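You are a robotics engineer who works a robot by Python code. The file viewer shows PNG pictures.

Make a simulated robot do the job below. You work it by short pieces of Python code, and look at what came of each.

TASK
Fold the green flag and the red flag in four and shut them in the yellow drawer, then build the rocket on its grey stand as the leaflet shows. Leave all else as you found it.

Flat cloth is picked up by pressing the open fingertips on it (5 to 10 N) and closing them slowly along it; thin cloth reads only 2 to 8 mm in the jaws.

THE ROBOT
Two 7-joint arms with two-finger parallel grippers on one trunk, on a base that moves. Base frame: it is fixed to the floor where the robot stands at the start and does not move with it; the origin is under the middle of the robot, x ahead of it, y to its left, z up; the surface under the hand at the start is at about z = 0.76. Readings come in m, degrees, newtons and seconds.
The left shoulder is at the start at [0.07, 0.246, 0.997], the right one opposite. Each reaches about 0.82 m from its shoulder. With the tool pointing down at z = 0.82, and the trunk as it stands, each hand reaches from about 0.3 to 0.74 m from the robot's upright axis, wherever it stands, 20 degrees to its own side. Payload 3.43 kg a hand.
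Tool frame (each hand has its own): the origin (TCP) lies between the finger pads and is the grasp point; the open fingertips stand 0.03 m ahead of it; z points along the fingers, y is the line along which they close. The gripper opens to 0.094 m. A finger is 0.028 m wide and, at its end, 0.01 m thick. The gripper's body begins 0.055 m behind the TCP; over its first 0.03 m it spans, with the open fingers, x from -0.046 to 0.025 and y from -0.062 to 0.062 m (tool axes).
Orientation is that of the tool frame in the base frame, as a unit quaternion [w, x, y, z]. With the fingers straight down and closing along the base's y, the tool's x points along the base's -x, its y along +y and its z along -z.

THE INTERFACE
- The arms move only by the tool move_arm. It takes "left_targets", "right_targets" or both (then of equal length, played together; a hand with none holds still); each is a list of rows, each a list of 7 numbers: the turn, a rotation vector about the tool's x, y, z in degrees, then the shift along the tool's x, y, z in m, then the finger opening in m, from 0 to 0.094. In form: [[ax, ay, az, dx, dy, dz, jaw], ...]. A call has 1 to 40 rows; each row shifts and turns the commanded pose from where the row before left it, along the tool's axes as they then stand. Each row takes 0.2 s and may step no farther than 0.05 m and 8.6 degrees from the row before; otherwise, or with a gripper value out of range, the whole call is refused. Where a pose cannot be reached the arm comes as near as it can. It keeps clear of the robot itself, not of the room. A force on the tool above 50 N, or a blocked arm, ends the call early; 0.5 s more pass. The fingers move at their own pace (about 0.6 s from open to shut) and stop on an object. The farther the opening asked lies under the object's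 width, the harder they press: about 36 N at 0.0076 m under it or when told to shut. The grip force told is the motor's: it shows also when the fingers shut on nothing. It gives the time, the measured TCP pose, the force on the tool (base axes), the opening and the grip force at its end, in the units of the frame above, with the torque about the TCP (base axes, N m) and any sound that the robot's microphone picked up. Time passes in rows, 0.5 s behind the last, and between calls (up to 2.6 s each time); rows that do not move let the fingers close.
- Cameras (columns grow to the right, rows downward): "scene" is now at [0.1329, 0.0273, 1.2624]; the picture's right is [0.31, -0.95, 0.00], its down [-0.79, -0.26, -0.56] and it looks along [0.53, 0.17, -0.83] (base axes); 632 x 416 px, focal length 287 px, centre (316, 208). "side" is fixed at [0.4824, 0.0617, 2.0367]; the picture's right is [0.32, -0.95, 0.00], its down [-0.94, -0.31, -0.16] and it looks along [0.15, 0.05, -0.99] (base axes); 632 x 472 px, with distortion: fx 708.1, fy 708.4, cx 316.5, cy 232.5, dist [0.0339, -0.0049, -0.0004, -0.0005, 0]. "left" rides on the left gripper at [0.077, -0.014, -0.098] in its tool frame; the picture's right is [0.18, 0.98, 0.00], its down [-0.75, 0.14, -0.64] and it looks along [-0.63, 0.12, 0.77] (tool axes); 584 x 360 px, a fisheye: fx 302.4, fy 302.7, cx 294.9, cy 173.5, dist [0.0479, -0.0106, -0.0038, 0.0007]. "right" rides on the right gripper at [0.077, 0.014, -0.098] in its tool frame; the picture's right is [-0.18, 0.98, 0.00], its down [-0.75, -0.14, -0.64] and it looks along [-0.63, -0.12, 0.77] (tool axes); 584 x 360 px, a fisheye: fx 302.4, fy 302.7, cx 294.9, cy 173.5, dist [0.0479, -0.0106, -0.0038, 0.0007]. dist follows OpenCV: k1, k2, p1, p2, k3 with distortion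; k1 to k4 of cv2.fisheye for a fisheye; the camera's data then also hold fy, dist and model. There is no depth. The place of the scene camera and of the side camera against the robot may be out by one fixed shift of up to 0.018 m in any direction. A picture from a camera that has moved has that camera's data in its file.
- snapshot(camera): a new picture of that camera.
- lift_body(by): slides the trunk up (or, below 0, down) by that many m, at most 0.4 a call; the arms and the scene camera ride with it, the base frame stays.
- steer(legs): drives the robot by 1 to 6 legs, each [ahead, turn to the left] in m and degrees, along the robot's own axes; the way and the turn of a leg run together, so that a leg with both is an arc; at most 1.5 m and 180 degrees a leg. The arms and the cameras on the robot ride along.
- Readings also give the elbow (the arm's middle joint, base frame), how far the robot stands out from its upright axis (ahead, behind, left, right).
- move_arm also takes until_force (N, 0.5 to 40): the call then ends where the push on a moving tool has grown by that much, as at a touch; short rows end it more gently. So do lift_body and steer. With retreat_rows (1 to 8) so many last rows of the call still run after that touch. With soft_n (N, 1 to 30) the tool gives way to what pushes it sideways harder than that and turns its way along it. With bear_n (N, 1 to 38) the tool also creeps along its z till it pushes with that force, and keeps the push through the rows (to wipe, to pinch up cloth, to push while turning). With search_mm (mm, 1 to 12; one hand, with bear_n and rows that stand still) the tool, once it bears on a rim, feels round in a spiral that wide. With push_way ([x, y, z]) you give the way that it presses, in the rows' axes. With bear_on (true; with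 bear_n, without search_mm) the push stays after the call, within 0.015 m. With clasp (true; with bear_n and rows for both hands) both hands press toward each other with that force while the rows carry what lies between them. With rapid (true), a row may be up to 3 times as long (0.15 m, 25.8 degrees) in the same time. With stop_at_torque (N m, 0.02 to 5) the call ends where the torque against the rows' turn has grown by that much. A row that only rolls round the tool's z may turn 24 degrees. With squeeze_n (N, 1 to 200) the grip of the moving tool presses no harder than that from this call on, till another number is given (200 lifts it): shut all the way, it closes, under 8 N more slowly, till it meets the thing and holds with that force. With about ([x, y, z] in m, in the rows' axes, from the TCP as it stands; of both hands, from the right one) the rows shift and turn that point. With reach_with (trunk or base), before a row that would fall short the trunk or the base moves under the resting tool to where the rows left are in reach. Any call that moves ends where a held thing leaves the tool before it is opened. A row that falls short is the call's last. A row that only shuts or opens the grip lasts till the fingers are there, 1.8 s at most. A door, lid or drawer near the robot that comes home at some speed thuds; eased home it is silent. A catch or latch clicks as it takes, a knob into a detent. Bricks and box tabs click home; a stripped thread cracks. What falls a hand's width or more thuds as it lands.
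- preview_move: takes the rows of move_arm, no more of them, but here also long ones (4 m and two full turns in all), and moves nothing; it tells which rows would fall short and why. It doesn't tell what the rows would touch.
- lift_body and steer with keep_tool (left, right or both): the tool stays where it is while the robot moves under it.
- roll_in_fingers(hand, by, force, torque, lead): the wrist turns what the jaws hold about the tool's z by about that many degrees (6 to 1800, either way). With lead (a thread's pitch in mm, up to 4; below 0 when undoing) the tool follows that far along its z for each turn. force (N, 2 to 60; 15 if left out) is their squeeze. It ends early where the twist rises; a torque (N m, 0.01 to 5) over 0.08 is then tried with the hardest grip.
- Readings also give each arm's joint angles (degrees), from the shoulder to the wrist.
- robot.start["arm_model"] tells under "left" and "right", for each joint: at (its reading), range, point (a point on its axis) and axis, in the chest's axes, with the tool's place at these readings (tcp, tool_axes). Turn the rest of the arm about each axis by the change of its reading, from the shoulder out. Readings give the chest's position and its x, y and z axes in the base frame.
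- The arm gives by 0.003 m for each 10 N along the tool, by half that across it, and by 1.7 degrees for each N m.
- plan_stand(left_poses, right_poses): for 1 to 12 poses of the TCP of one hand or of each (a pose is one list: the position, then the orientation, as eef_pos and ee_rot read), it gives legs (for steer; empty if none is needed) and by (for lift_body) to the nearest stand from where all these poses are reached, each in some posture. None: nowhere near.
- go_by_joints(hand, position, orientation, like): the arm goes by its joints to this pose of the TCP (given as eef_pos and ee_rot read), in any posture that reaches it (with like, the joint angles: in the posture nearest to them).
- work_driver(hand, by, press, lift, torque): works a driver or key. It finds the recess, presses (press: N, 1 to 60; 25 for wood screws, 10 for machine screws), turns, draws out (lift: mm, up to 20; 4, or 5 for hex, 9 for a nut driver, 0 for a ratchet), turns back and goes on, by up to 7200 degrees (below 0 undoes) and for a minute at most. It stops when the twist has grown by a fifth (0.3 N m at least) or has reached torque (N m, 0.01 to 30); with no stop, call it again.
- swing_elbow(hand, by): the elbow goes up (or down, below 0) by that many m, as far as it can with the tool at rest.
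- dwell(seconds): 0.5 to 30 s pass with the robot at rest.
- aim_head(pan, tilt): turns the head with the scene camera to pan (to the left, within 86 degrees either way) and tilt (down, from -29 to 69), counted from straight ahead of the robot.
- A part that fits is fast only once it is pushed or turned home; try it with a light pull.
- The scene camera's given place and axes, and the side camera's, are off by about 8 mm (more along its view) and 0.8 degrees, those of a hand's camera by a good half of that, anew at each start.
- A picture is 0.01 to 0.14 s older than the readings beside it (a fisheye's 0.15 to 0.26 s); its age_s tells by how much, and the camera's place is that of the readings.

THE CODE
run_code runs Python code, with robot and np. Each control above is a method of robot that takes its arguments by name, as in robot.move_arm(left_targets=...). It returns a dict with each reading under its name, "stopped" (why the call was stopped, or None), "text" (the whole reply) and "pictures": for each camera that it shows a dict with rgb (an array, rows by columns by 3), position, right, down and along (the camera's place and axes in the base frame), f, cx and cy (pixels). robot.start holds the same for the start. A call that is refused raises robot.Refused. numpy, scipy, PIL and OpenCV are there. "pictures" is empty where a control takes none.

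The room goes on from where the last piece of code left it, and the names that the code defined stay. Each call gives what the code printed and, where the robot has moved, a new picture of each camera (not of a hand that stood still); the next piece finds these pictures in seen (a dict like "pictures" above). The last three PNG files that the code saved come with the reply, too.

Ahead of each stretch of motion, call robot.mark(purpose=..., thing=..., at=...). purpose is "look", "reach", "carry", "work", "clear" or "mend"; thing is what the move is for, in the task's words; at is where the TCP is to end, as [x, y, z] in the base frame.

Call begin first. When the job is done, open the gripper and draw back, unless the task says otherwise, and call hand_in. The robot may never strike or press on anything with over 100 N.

Request:
begin()

```text
The code runs in /workdir/runs/start0.
t: 0.0
left_eef_pos: [0.363, 0.4615, 0.9777]
left_ee_rot: [0.0, -0.001, 1.0, -0.001]
left_wrist_force: [0.0, 0.0, 0.0]
left_wrist_torque: [0.0, 0.0, 0.0]
left_opening: 0.0939
left_grasp_force: 0.1
left_joint angles: [159.5, -15.8, -52.4, 111.6, 51.4, -83.1, -35.6]
left_elbow: [0.187, 0.19, 1.258]
right_eef_pos: [0.5866, -0.0012, 0.9381]
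right_ee_rot: [0.0, 0.0, 1.0, 0.0]
right_wrist_force: [0.0, 0.0, 0.0]
right_wrist_torque: [0.0, 0.0, 0.0]
right_opening: 0.0939
right_grasp_force: 0.0
right_joint angles: [132.1, -14.5, 25.6, 52.3, 18.6, -94.6, 58.0]
right_elbow: [0.293, -0.161, 1.163]
trunk travel left (down, up): [-0.577, 0.263]
robot x, y, heading: [0.0028, 0.0018, 0.2]
stands out: [0.65, 0.27, 0.52, 0.31]
chest position: [0.0001, 0.0001, 0.997]
chest axes: [[1.0, 0.0, -0.0002], [0.0, 1.0, -0.0001], [0.0002, 0.0001, 1.0]]
head pan, tilt: [18.2, 55.9]
at 0 s; pictures: scene, right, left, side
```

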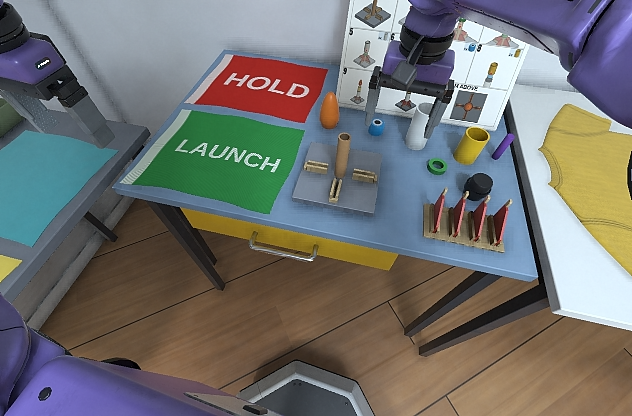

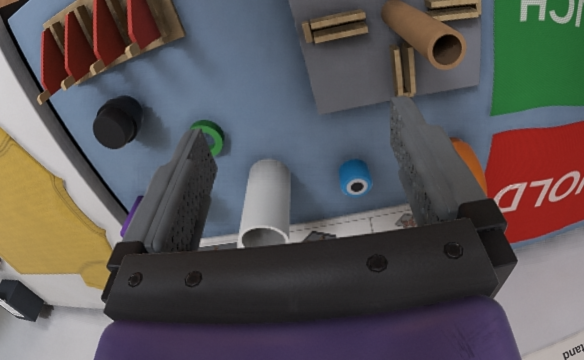

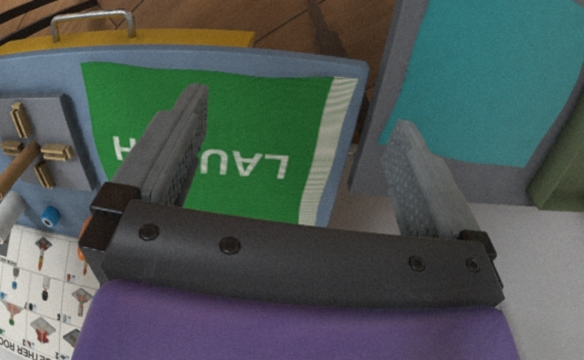

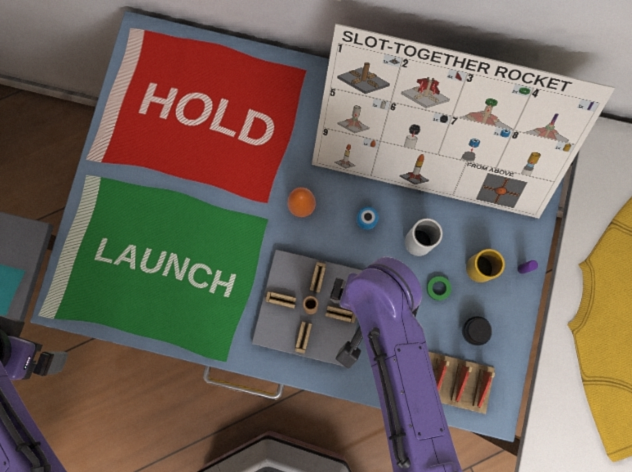

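```python
import cv2, json
from PIL import Image
S=robot.start
print(S.keys())
for k,v in S['pictures'].items():
    print(k,{a:(b if a!='rgb' else b.shape) for a,b in v.items()})
print(S['arm_model'])
def crop(img,box,scale,name):
    im=Image.fromarray(img).crop(box); im=im.resize((int(im.width*scale),int(im.height*scale)),Image.LANCZOS); im.save(name)
crop(S['pictures']['side']['rgb'],(300,10,632,230),5,'a.png')
crop(S['pictures']['scene']['rgb'],(280,0,550,270),5,'b.png')
crop(S['pictures']['side']['rgb'],(230,170,560,430),5,'c.png')
```

```text
dict_keys(['stopped', 'text', 't', 'left_eef_pos', 'left_ee_rot', 'left_wrist_force', 'left_wrist_torque', 'left_opening', 'left_grasp_force', 'left_joint angles', 'left_elbow', 'right_eef_pos', 'right_ee_rot', 'right_wrist_force', 'right_wrist_torque', 'right_opening', 'right_grasp_force', 'right_joint angles', 'right_elbow', 'trunk travel left (down, up)', 'robot x, y, heading', 'stands out', 'chest position', 'chest axes', 'head pan, tilt', 'pictures', 'arm_model'])
scene {'position': array([0.1329, 0.0273, 1.2624]), 'right': array([ 3.116e-01, -9.502e-01,  1.000e-04]), 'down': array([-0.7873, -0.2582, -0.5599]), 'along': array([ 0.5321,  0.1744, -0.8285]), 'f': 286.9, 'cx': 316.0, 'cy': 208.0, 'age_s': 0.044, 'rgb': (416, 632, 3)}
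right {'position': array([0.5093, 0.012 , 1.0355]), 'right': array([1.839e-01, 9.829e-01, 6.000e-04]), 'down': array([ 0.7537, -0.1414,  0.6419]), 'along': array([ 0.631 , -0.1175, -0.7668]), 'f': 302.4, 'cx': 294.9, 'cy': 173.5, 'fy': 302.7, 'dist': array([ 0.0479, -0.0106, -0.0038,  0.0007]), 'model': 'fisheye', 'age_s': 0.164, 'rgb': (360, 584, 3)}
left {'position': array([0.2859, 0.4483, 1.076 ]), 'right': array([-0.1861,  0.9826, -0.0023]), 'down': array([0.7529, 0.1441, 0.6422]), 'along': array([ 0.6313,  0.1177, -0.7666]), 'f': 302.4, 'cx': 294.9, 'cy': 173.5, 'fy': 302.7, 'dist': array([ 0.0479, -0.0106, -0.0038,  0.0007]), 'model': 'fisheye', 'age_s': 0.243, 'rgb': (360, 584, 3)}
side {'position': array([0.4824, 0.0617, 2.0367]), 'right': array([ 0.3174, -0.9483,  0.    ]), 'down': array([-0.9367, -0.3135, -0.1558]), 'along': array([ 0.1477,  0.0494, -0.9878]), 'f': 708.1, 'cx': 316.5, 'cy': 232.5, 'fy': 708.4, 'dist': array([ 0.0339, -0.0049, -0.0004, -0.0005,  0.    ]), 'model': 'radial', 'age_s': 0.032, 'rgb': (472, 632, 3)}
{'left': {'at': [159.47, -15.76, -52.45, 111.56, 51.42, -83.06, -35.55], 'range': [[-66.0, 170.0], [-23.0, 147.0], [-147.0, 147.0], [2.0, 144.0], [-164.0, 164.0], [-164.0, 164.0], [-172.0, 172.0]], 'point': [[0.0699, 0.1769, 0.0001], [0.0699, 0.2462, 0.0001], [0.0992, 0.2226, 0.0784], [0.1867, 0.1901, 0.2607], [0.2541, 0.2776, 0.2488], [0.3626, 0.4617, 0.1709], [0.3627, 0.4616, 0.1159]], 'axis': [[0.0, -1.0, -0.0001], [-0.9365, 0.0, 0.3506], [-0.3374, 0.2717, -0.9013], [-0.6844, 0.5866, 0.433], [-0.4771, -0.8094, 0.3423], [0.5041, -0.7028, 0.5019], [-0.0004, 0.0022, 1.0]], 'slides': [False, False, False, False, False, False, False], 'tcp': [0.3627, 0.4613, -0.0191], 'tool_axes': [[-1.0, -0.0012, -0.0004], [-0.0012, 1.0, -0.0022], [0.0004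, -0.0022, -1.0]]}, 'right': {'at': [132.13, -14.49, 25.56, 52.33, 18.61, -94.61, 57.99], 'range': [[-66.0, 170.0], [-23.0, 147.0], [-147.0, 147.0], [2.0, 144.0], [-164.0, 164.0], [-164.0, 164.0], [-172.0, 172.0]], 'point': [[0.0699, -0.1772, 0.0001], [0.0699, -0.2464, 0.0], [0.1322, -0.2247, 0.0565], [0.2933, -0.1616, 0.1661], [0.3921, -0.1116, 0.1745], [0.5864, -0.0016, 0.1313], [0.5864, -0.0016, 0.0763]], 'axis': [[0.0, -1.0, -0.0001], [0.6709, 0.0001, -0.7415], [0.718, 0.2501, 0.6496], [-0.4568, 0.8734, 0.1686], [0.8545, 0.4835, -0.1899], [0.7339, -0.4591, -0.5007], [-0.0003, 0.0006, -1.0]], 'slides': [False, False, False, False, False, False, False], 'tcp': [0.5864, -0.0015, -0.0587], 'tool_axes': [[-1.0, 0.0005, 0.0003], [0.0005, 1.0, 0.0006], [-0.0003, 0.0006, -1.0]]}}
at 0 s; pictures: a.png, b.png, c.png
```

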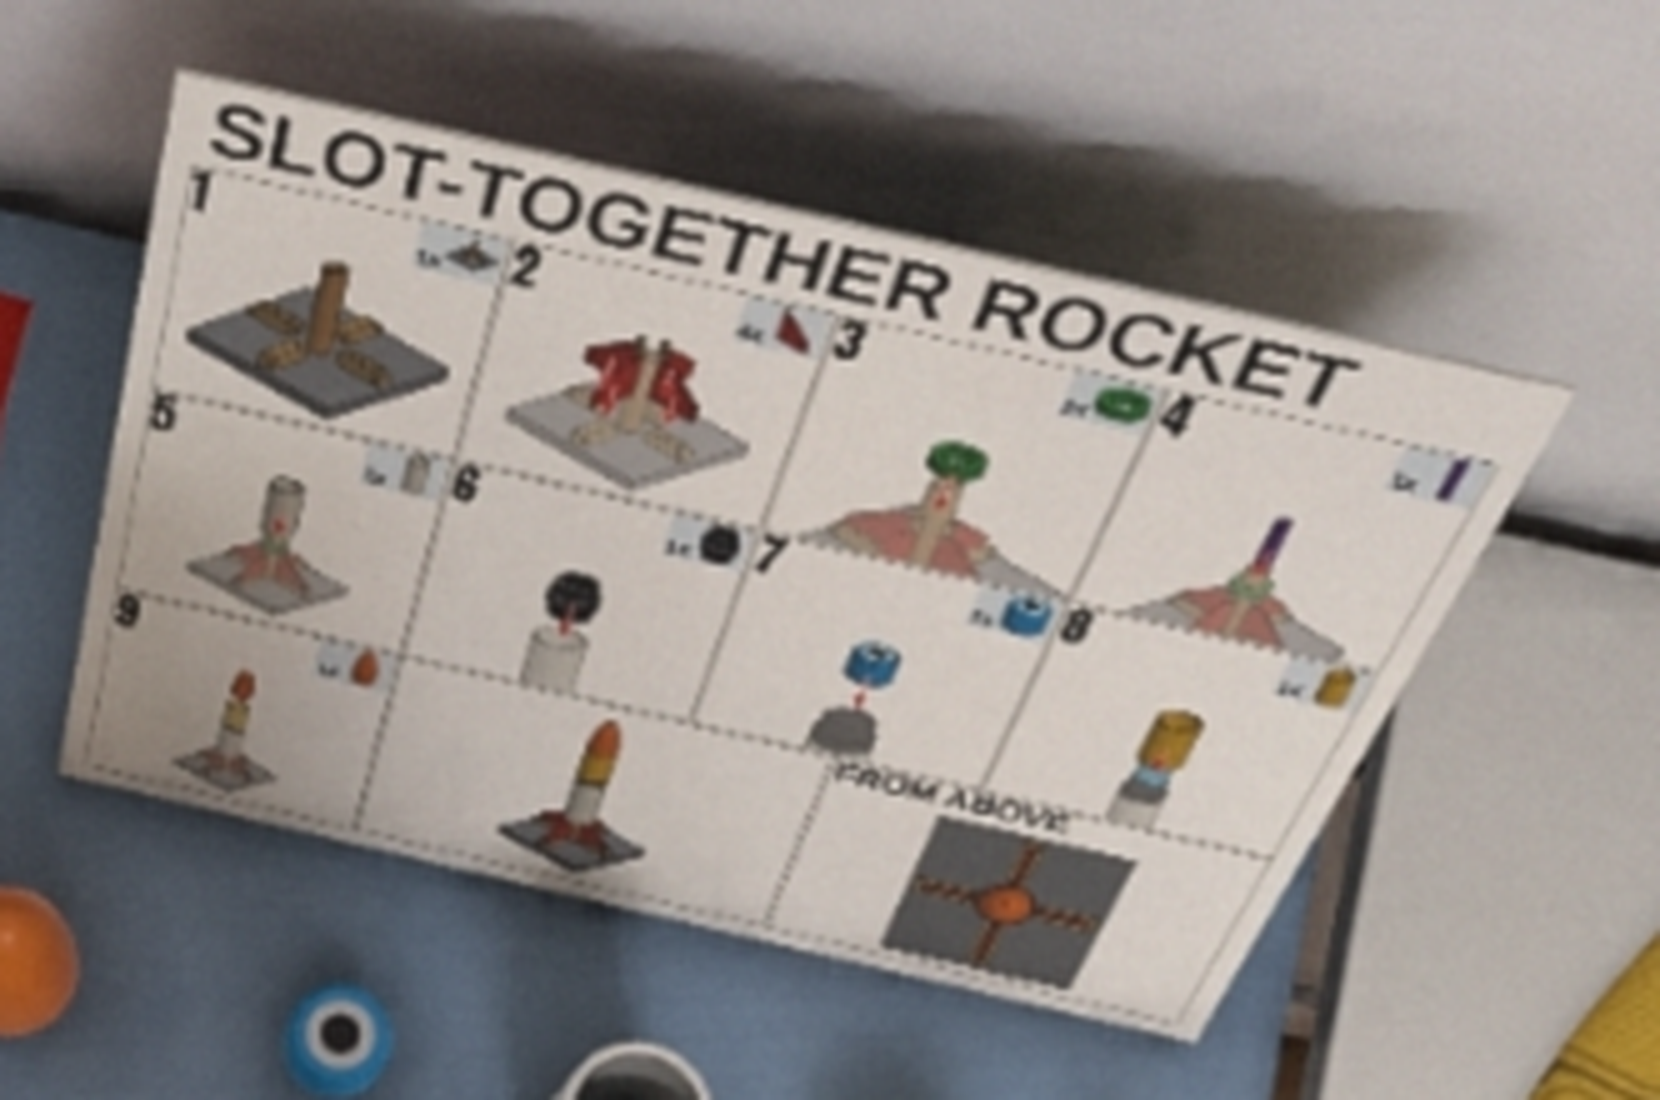

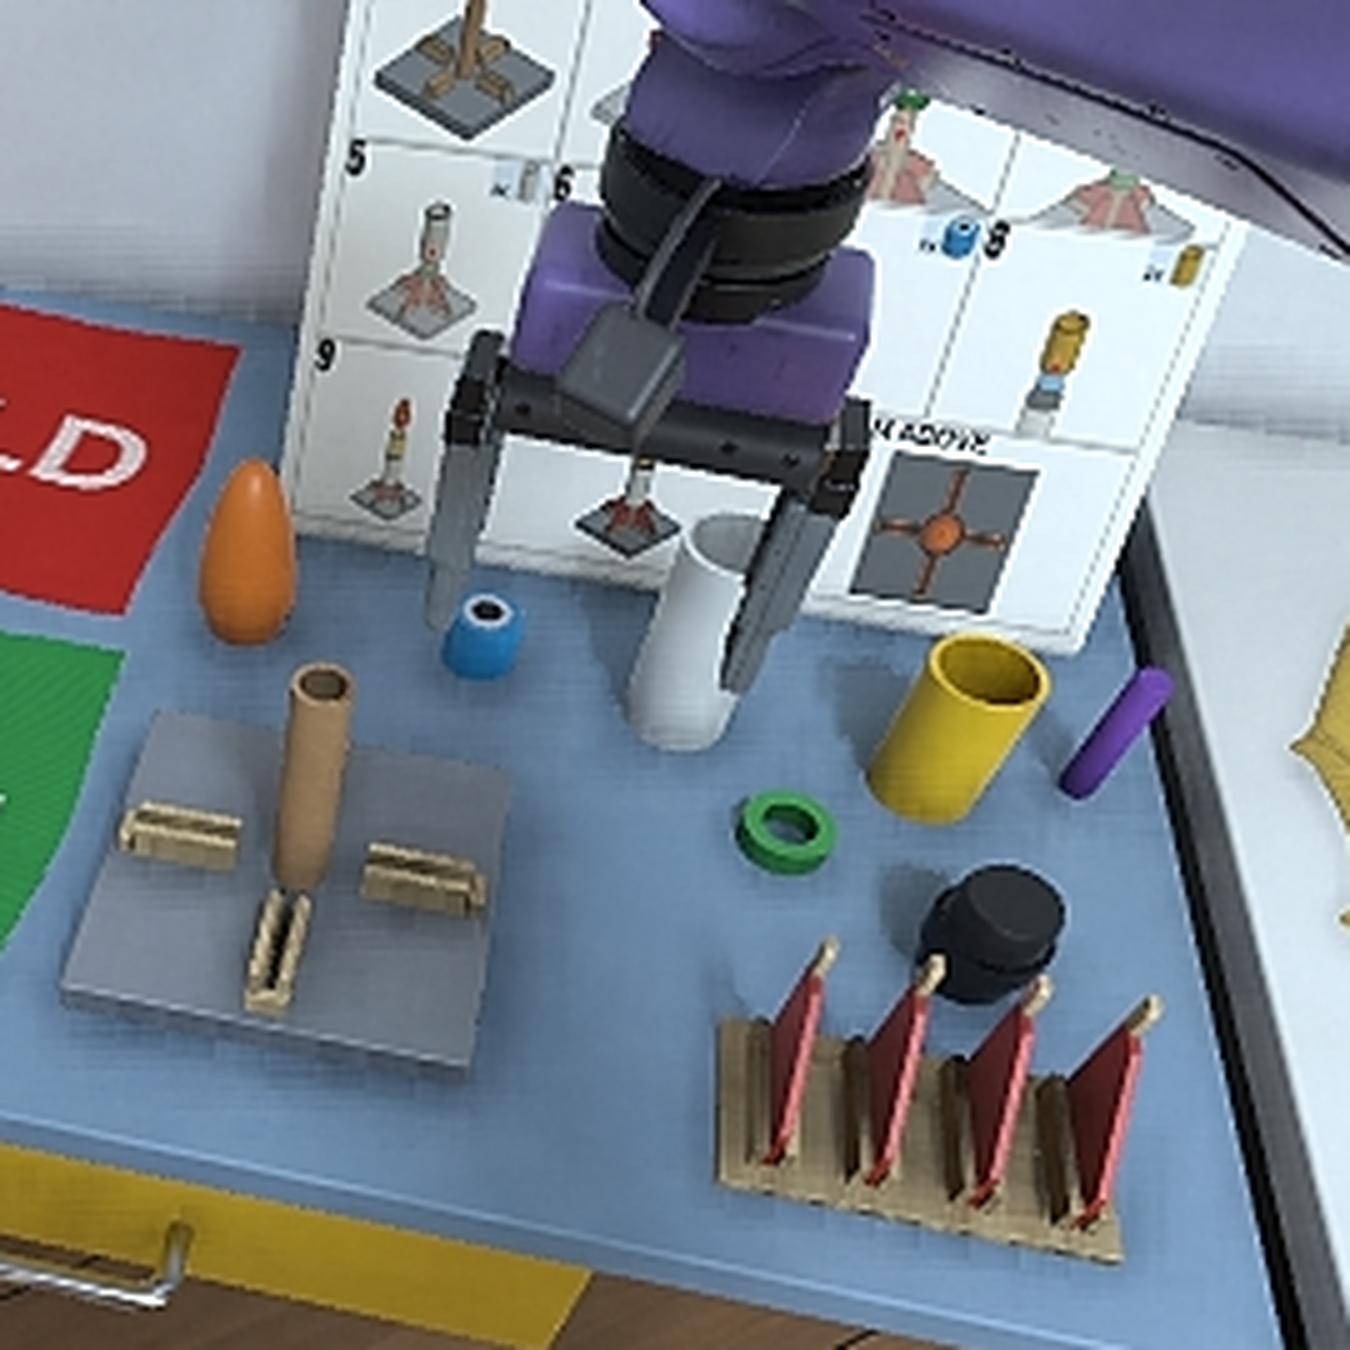

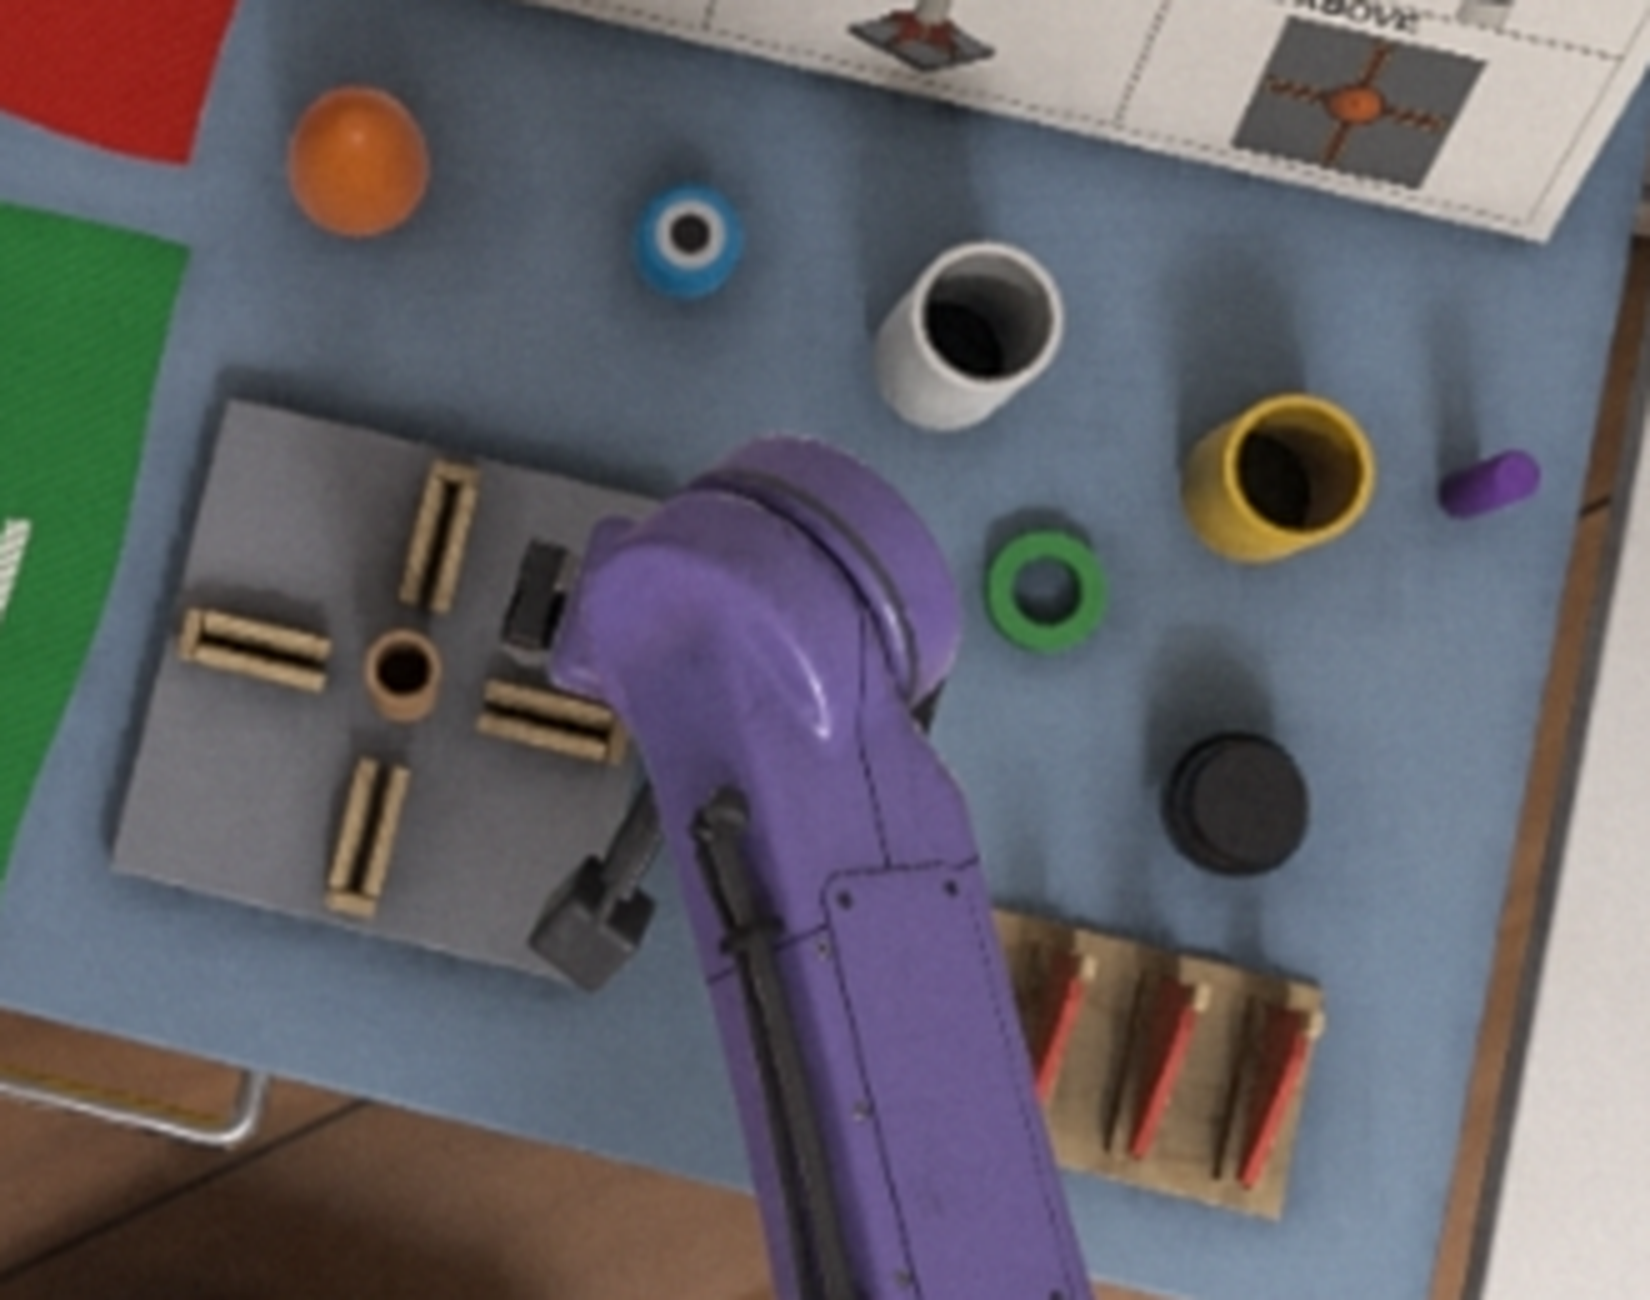

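```python
from scipy.spatial.transform import Rotation as R
from scipy.optimize import least_squares
np.set_printoptions(precision=4,suppress=True,linewidth=150)
def camK(c):
    return np.array([[c['f'],0,c['cx']],[0,c.get('fy',c['f']),c['cy']],[0,0,1.]])
def camR(c):
    M=np.array([c['right'],c['down'],c['along']],float).T
    U,_,V=np.linalg.svd(M); return U@V
def ray(c,uv):
    uv=np.array(uv,float).reshape(-1,1,2); K=camK(c)
    m=c.get('model')
    if m=='fisheye': n=cv2.fisheye.undistortPoints(uv,K,np.array(c['dist'],float)).reshape(-1,2)
    elif m=='radial': n=cv2.undistortPoints(uv,K,np.array(c['dist'],float)).reshape(-1,2)
    else: n=(uv.reshape(-1,2)-[c['cx'],c['cy']])/c['f']
    d=np.c_[n,np.ones(len(n))]@camR(c).T
    return d/np.linalg.norm(d,axis=1,keepdims=True)
def proj(c,P):
    P=np.array(P,float).reshape(-1,3); q=(P-c['position'])@camR(c); K=camK(c); m=c.get('model')
    if m=='fisheye':
        r=np.hypot(q[:,0],q[:,1]); th=np.arctan2(r,q[:,2]); k=c['dist']
        td=th*(1+k[0]*th**2+k[1]*th**4+k[2]*th**6+k[3]*th**8); s=td/np.maximum(r,1e-12)
        return np.c_[K[0,0]*q[:,0]*s+K[0,2],K[1,1]*q[:,1]*s+K[1,2]]
    if m=='radial': return cv2.projectPoints(q,np.zeros(3),np.zeros(3),K,np.array(c['dist'],float))[0].reshape(-1,2)
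    return q[:,:2]/q[:,2:]*c['f']+[c['cx'],c['cy']]
def onz(c,uv,z):
    d=ray(c,uv); p=np.array(c['position']); t=(z-p[2])/d[:,2]; r=p+d*t[:,None]
    return r[0] if np.ndim(uv)==1 else r
def tri(obs):
    A=np.zeros((3,3));b=np.zeros(3);L=[]
    for c,uv in obs:
        d=ray(c,uv)[0];p=np.array(c['position']);M=np.eye(3)-np.outer(d,d);A+=M;b+=M@p;L.append((M,p))
    X=np.linalg.solve(A,b); return X,[round(float(np.linalg.norm(M@(X-p))),4) for M,p in L]
def ortho(c,z,xr,yr,res=0.0005,name=None,grid=0.05):
    # picture: up = +x, left = +y
    xs=np.arange(xr[1],xr[0],-res); ys=np.arange(yr[1],yr[0],-res)
    X,Y=np.meshgrid(xs,ys,indexing='ij'); P=np.c_[X.ravel(),Y.ravel(),np.full(X.size,z)]
    uv=proj(c,P).astype(np.float32).reshape(X.shape+(2,))
    im=cv2.remap(c['rgb'],uv[...,0],uv[...,1],cv2.INTER_CUBIC)
    if grid:
        im=im.copy(); ov=im.copy()
        for g in np.arange(np.ceil(xr[0]/grid)*grid,xr[1],grid):
            r=int(round((xr[1]-g)/res)); cv2.line(ov,(0,r),(im.shape[1],r),(255,255,0),1); cv2.putText(im,'%.3f'%g,(2,r-2),0,0.45,(255,255,0),1)
        for g in np.arange(np.ceil(yr[0]/grid)*grid,yr[1],grid):
            r=int(round((yr[1]-g)/res)); cv2.line(ov,(r,0),(r,im.shape[0]),(255,255,0),1); cv2.putText(im,'%.3f'%g,(r+2,12),0,0.45,(255,255,0),1)
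        im=cv2.addWeighted(im,0.7,ov,0.3,0)
    if name: Image.fromarray(im).save(name)
    return im
def zoom(c,box,scale,name,step=10):
    img=c['rgb'] if isinstance(c,dict) else c
    x0,y0,x1,y1=box
    im=cv2.resize(img[y0:y1,x0:x1],None,fx=scale,fy=scale,interpolation=cv2.INTER_CUBIC)
    for u in range(-(-x0//step)*step,x1,step):
        X=int((u-x0+0.5)*scale); cv2.line(im,(X,0),(X,8),(255,255,0),1); cv2.putText(im,str(u),(X-12,20),0,0.4,(255,255,0),1)
    for v in range(-(-y0//step)*step,y1,step):
        Y=int((v-y0+0.5)*scale); cv2.line(im,(0,Y),(8,Y),(255,255,0),1); cv2.putText(im,str(v),(10,Y+4),0,0.4,(255,255,0),1)
    Image.fromarray(im).save(name)
P0=S['pictures']
ortho(P0['side'],0.76,(0.2,0.95),(-0.4,0.65),0.0007,'a.png')
ortho(P0['scene'],0.76,(0.2,0.95),(-0.4,0.65),0.0007,'b.png')
ortho(P0['left'],0.76,(0.2,0.95),(-0.4,0.65),0.0007,'c.png')
```

```text
at 0 s; pictures: a.png, b.png, c.png
```

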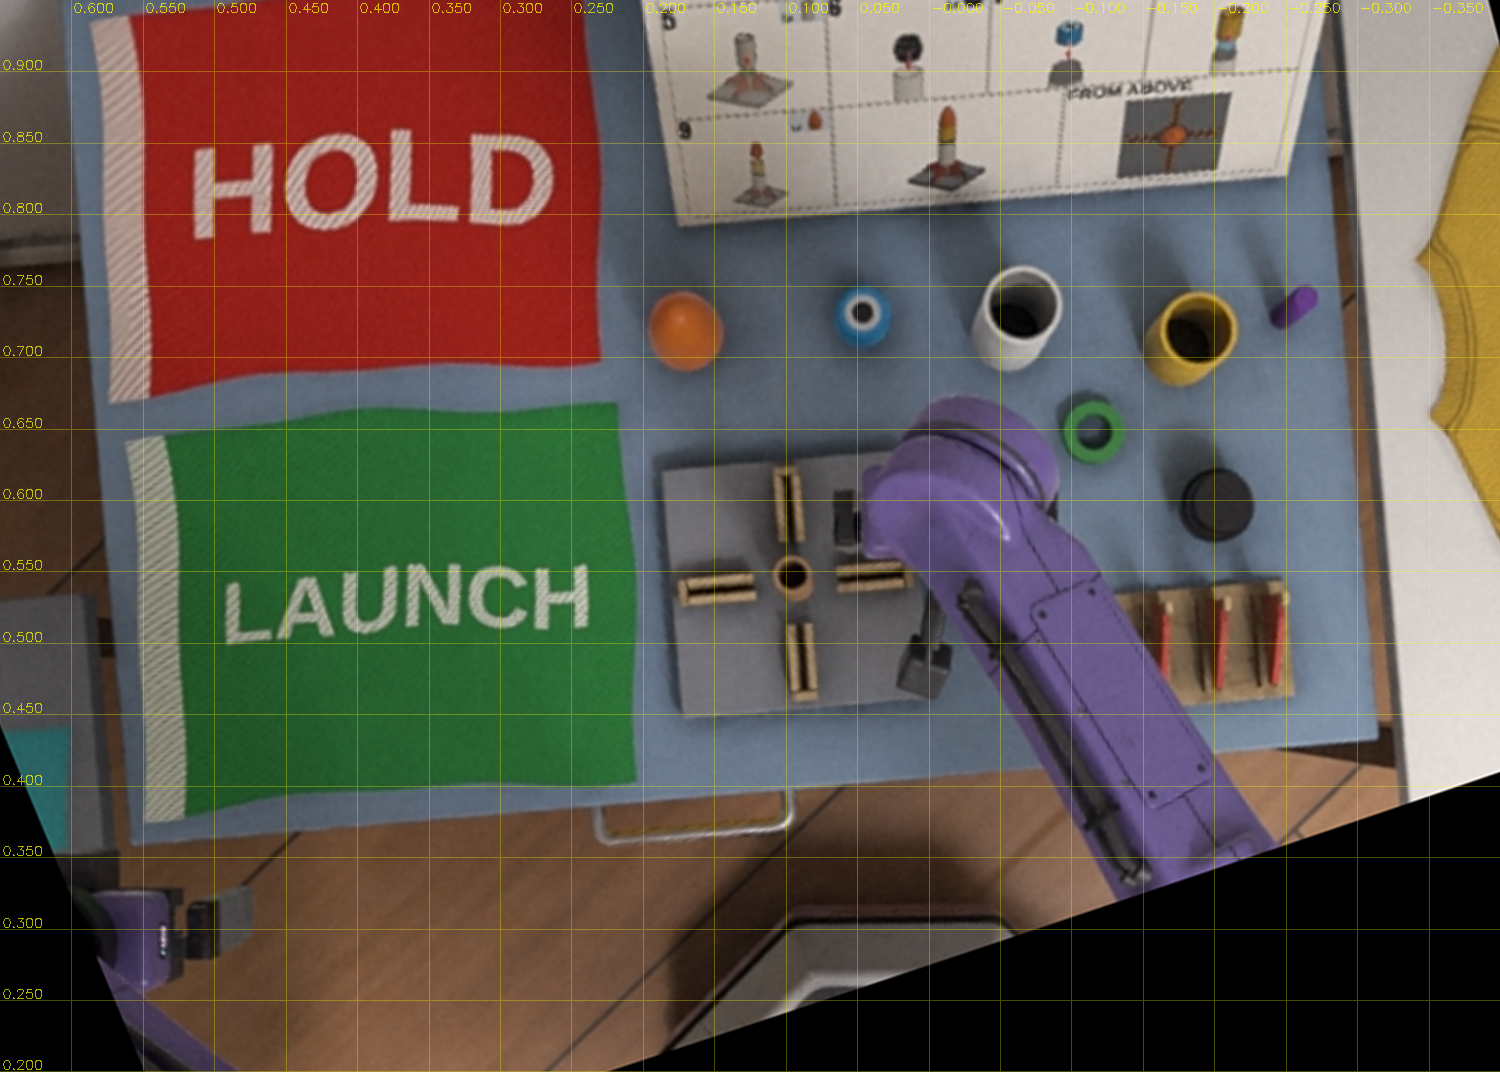

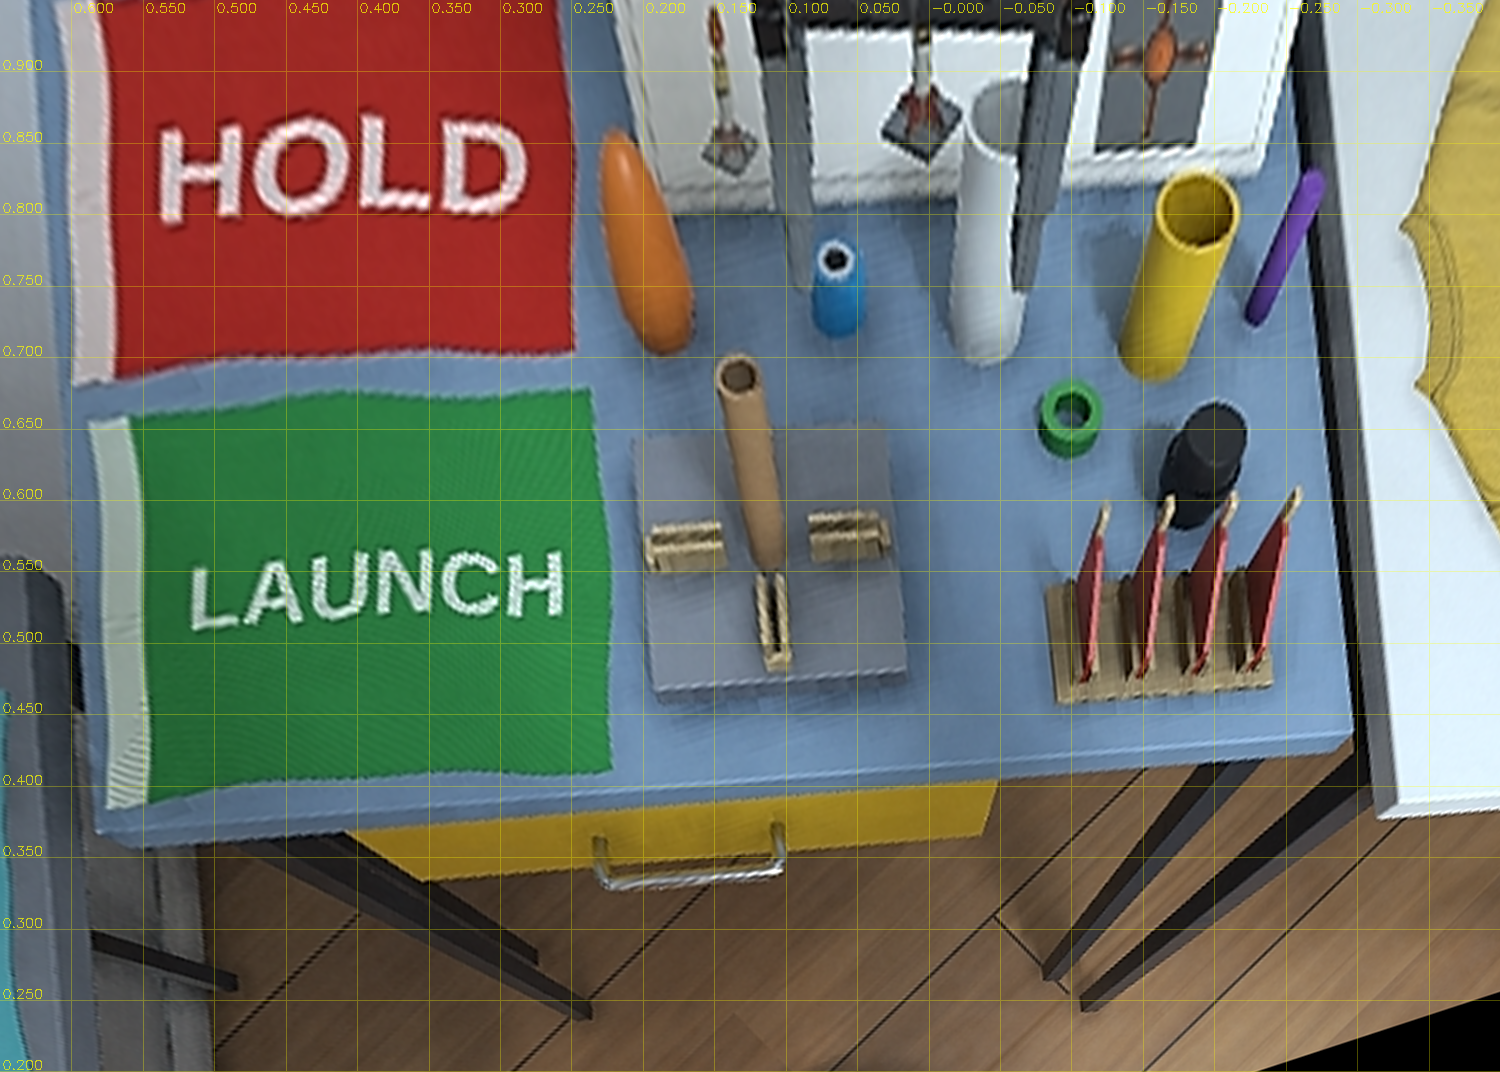

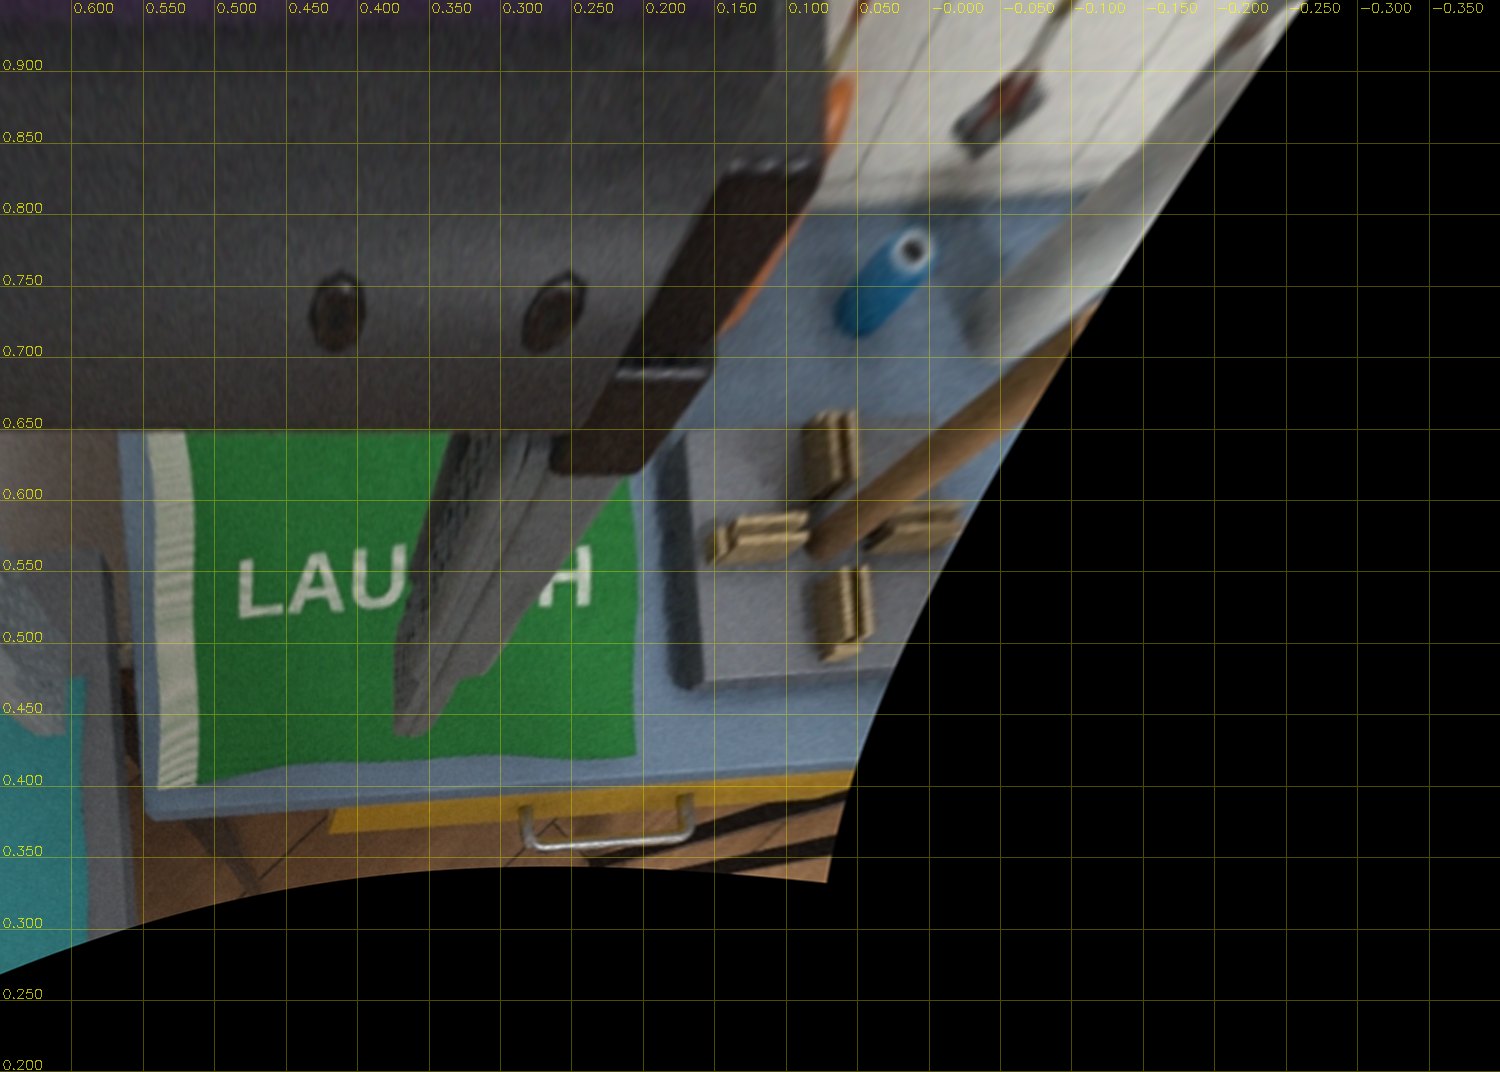

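```python
zoom(P0['side'],(20,0,340,410),4,'a.png',20)
zoom(P0['scene'],(100,30,420,290),5,'b.png',20)
zoom(P0['left'],(0,0,400,260),4,'c.png',20)
```

```text
at 0 s; pictures: a.png, b.png, c.png
```

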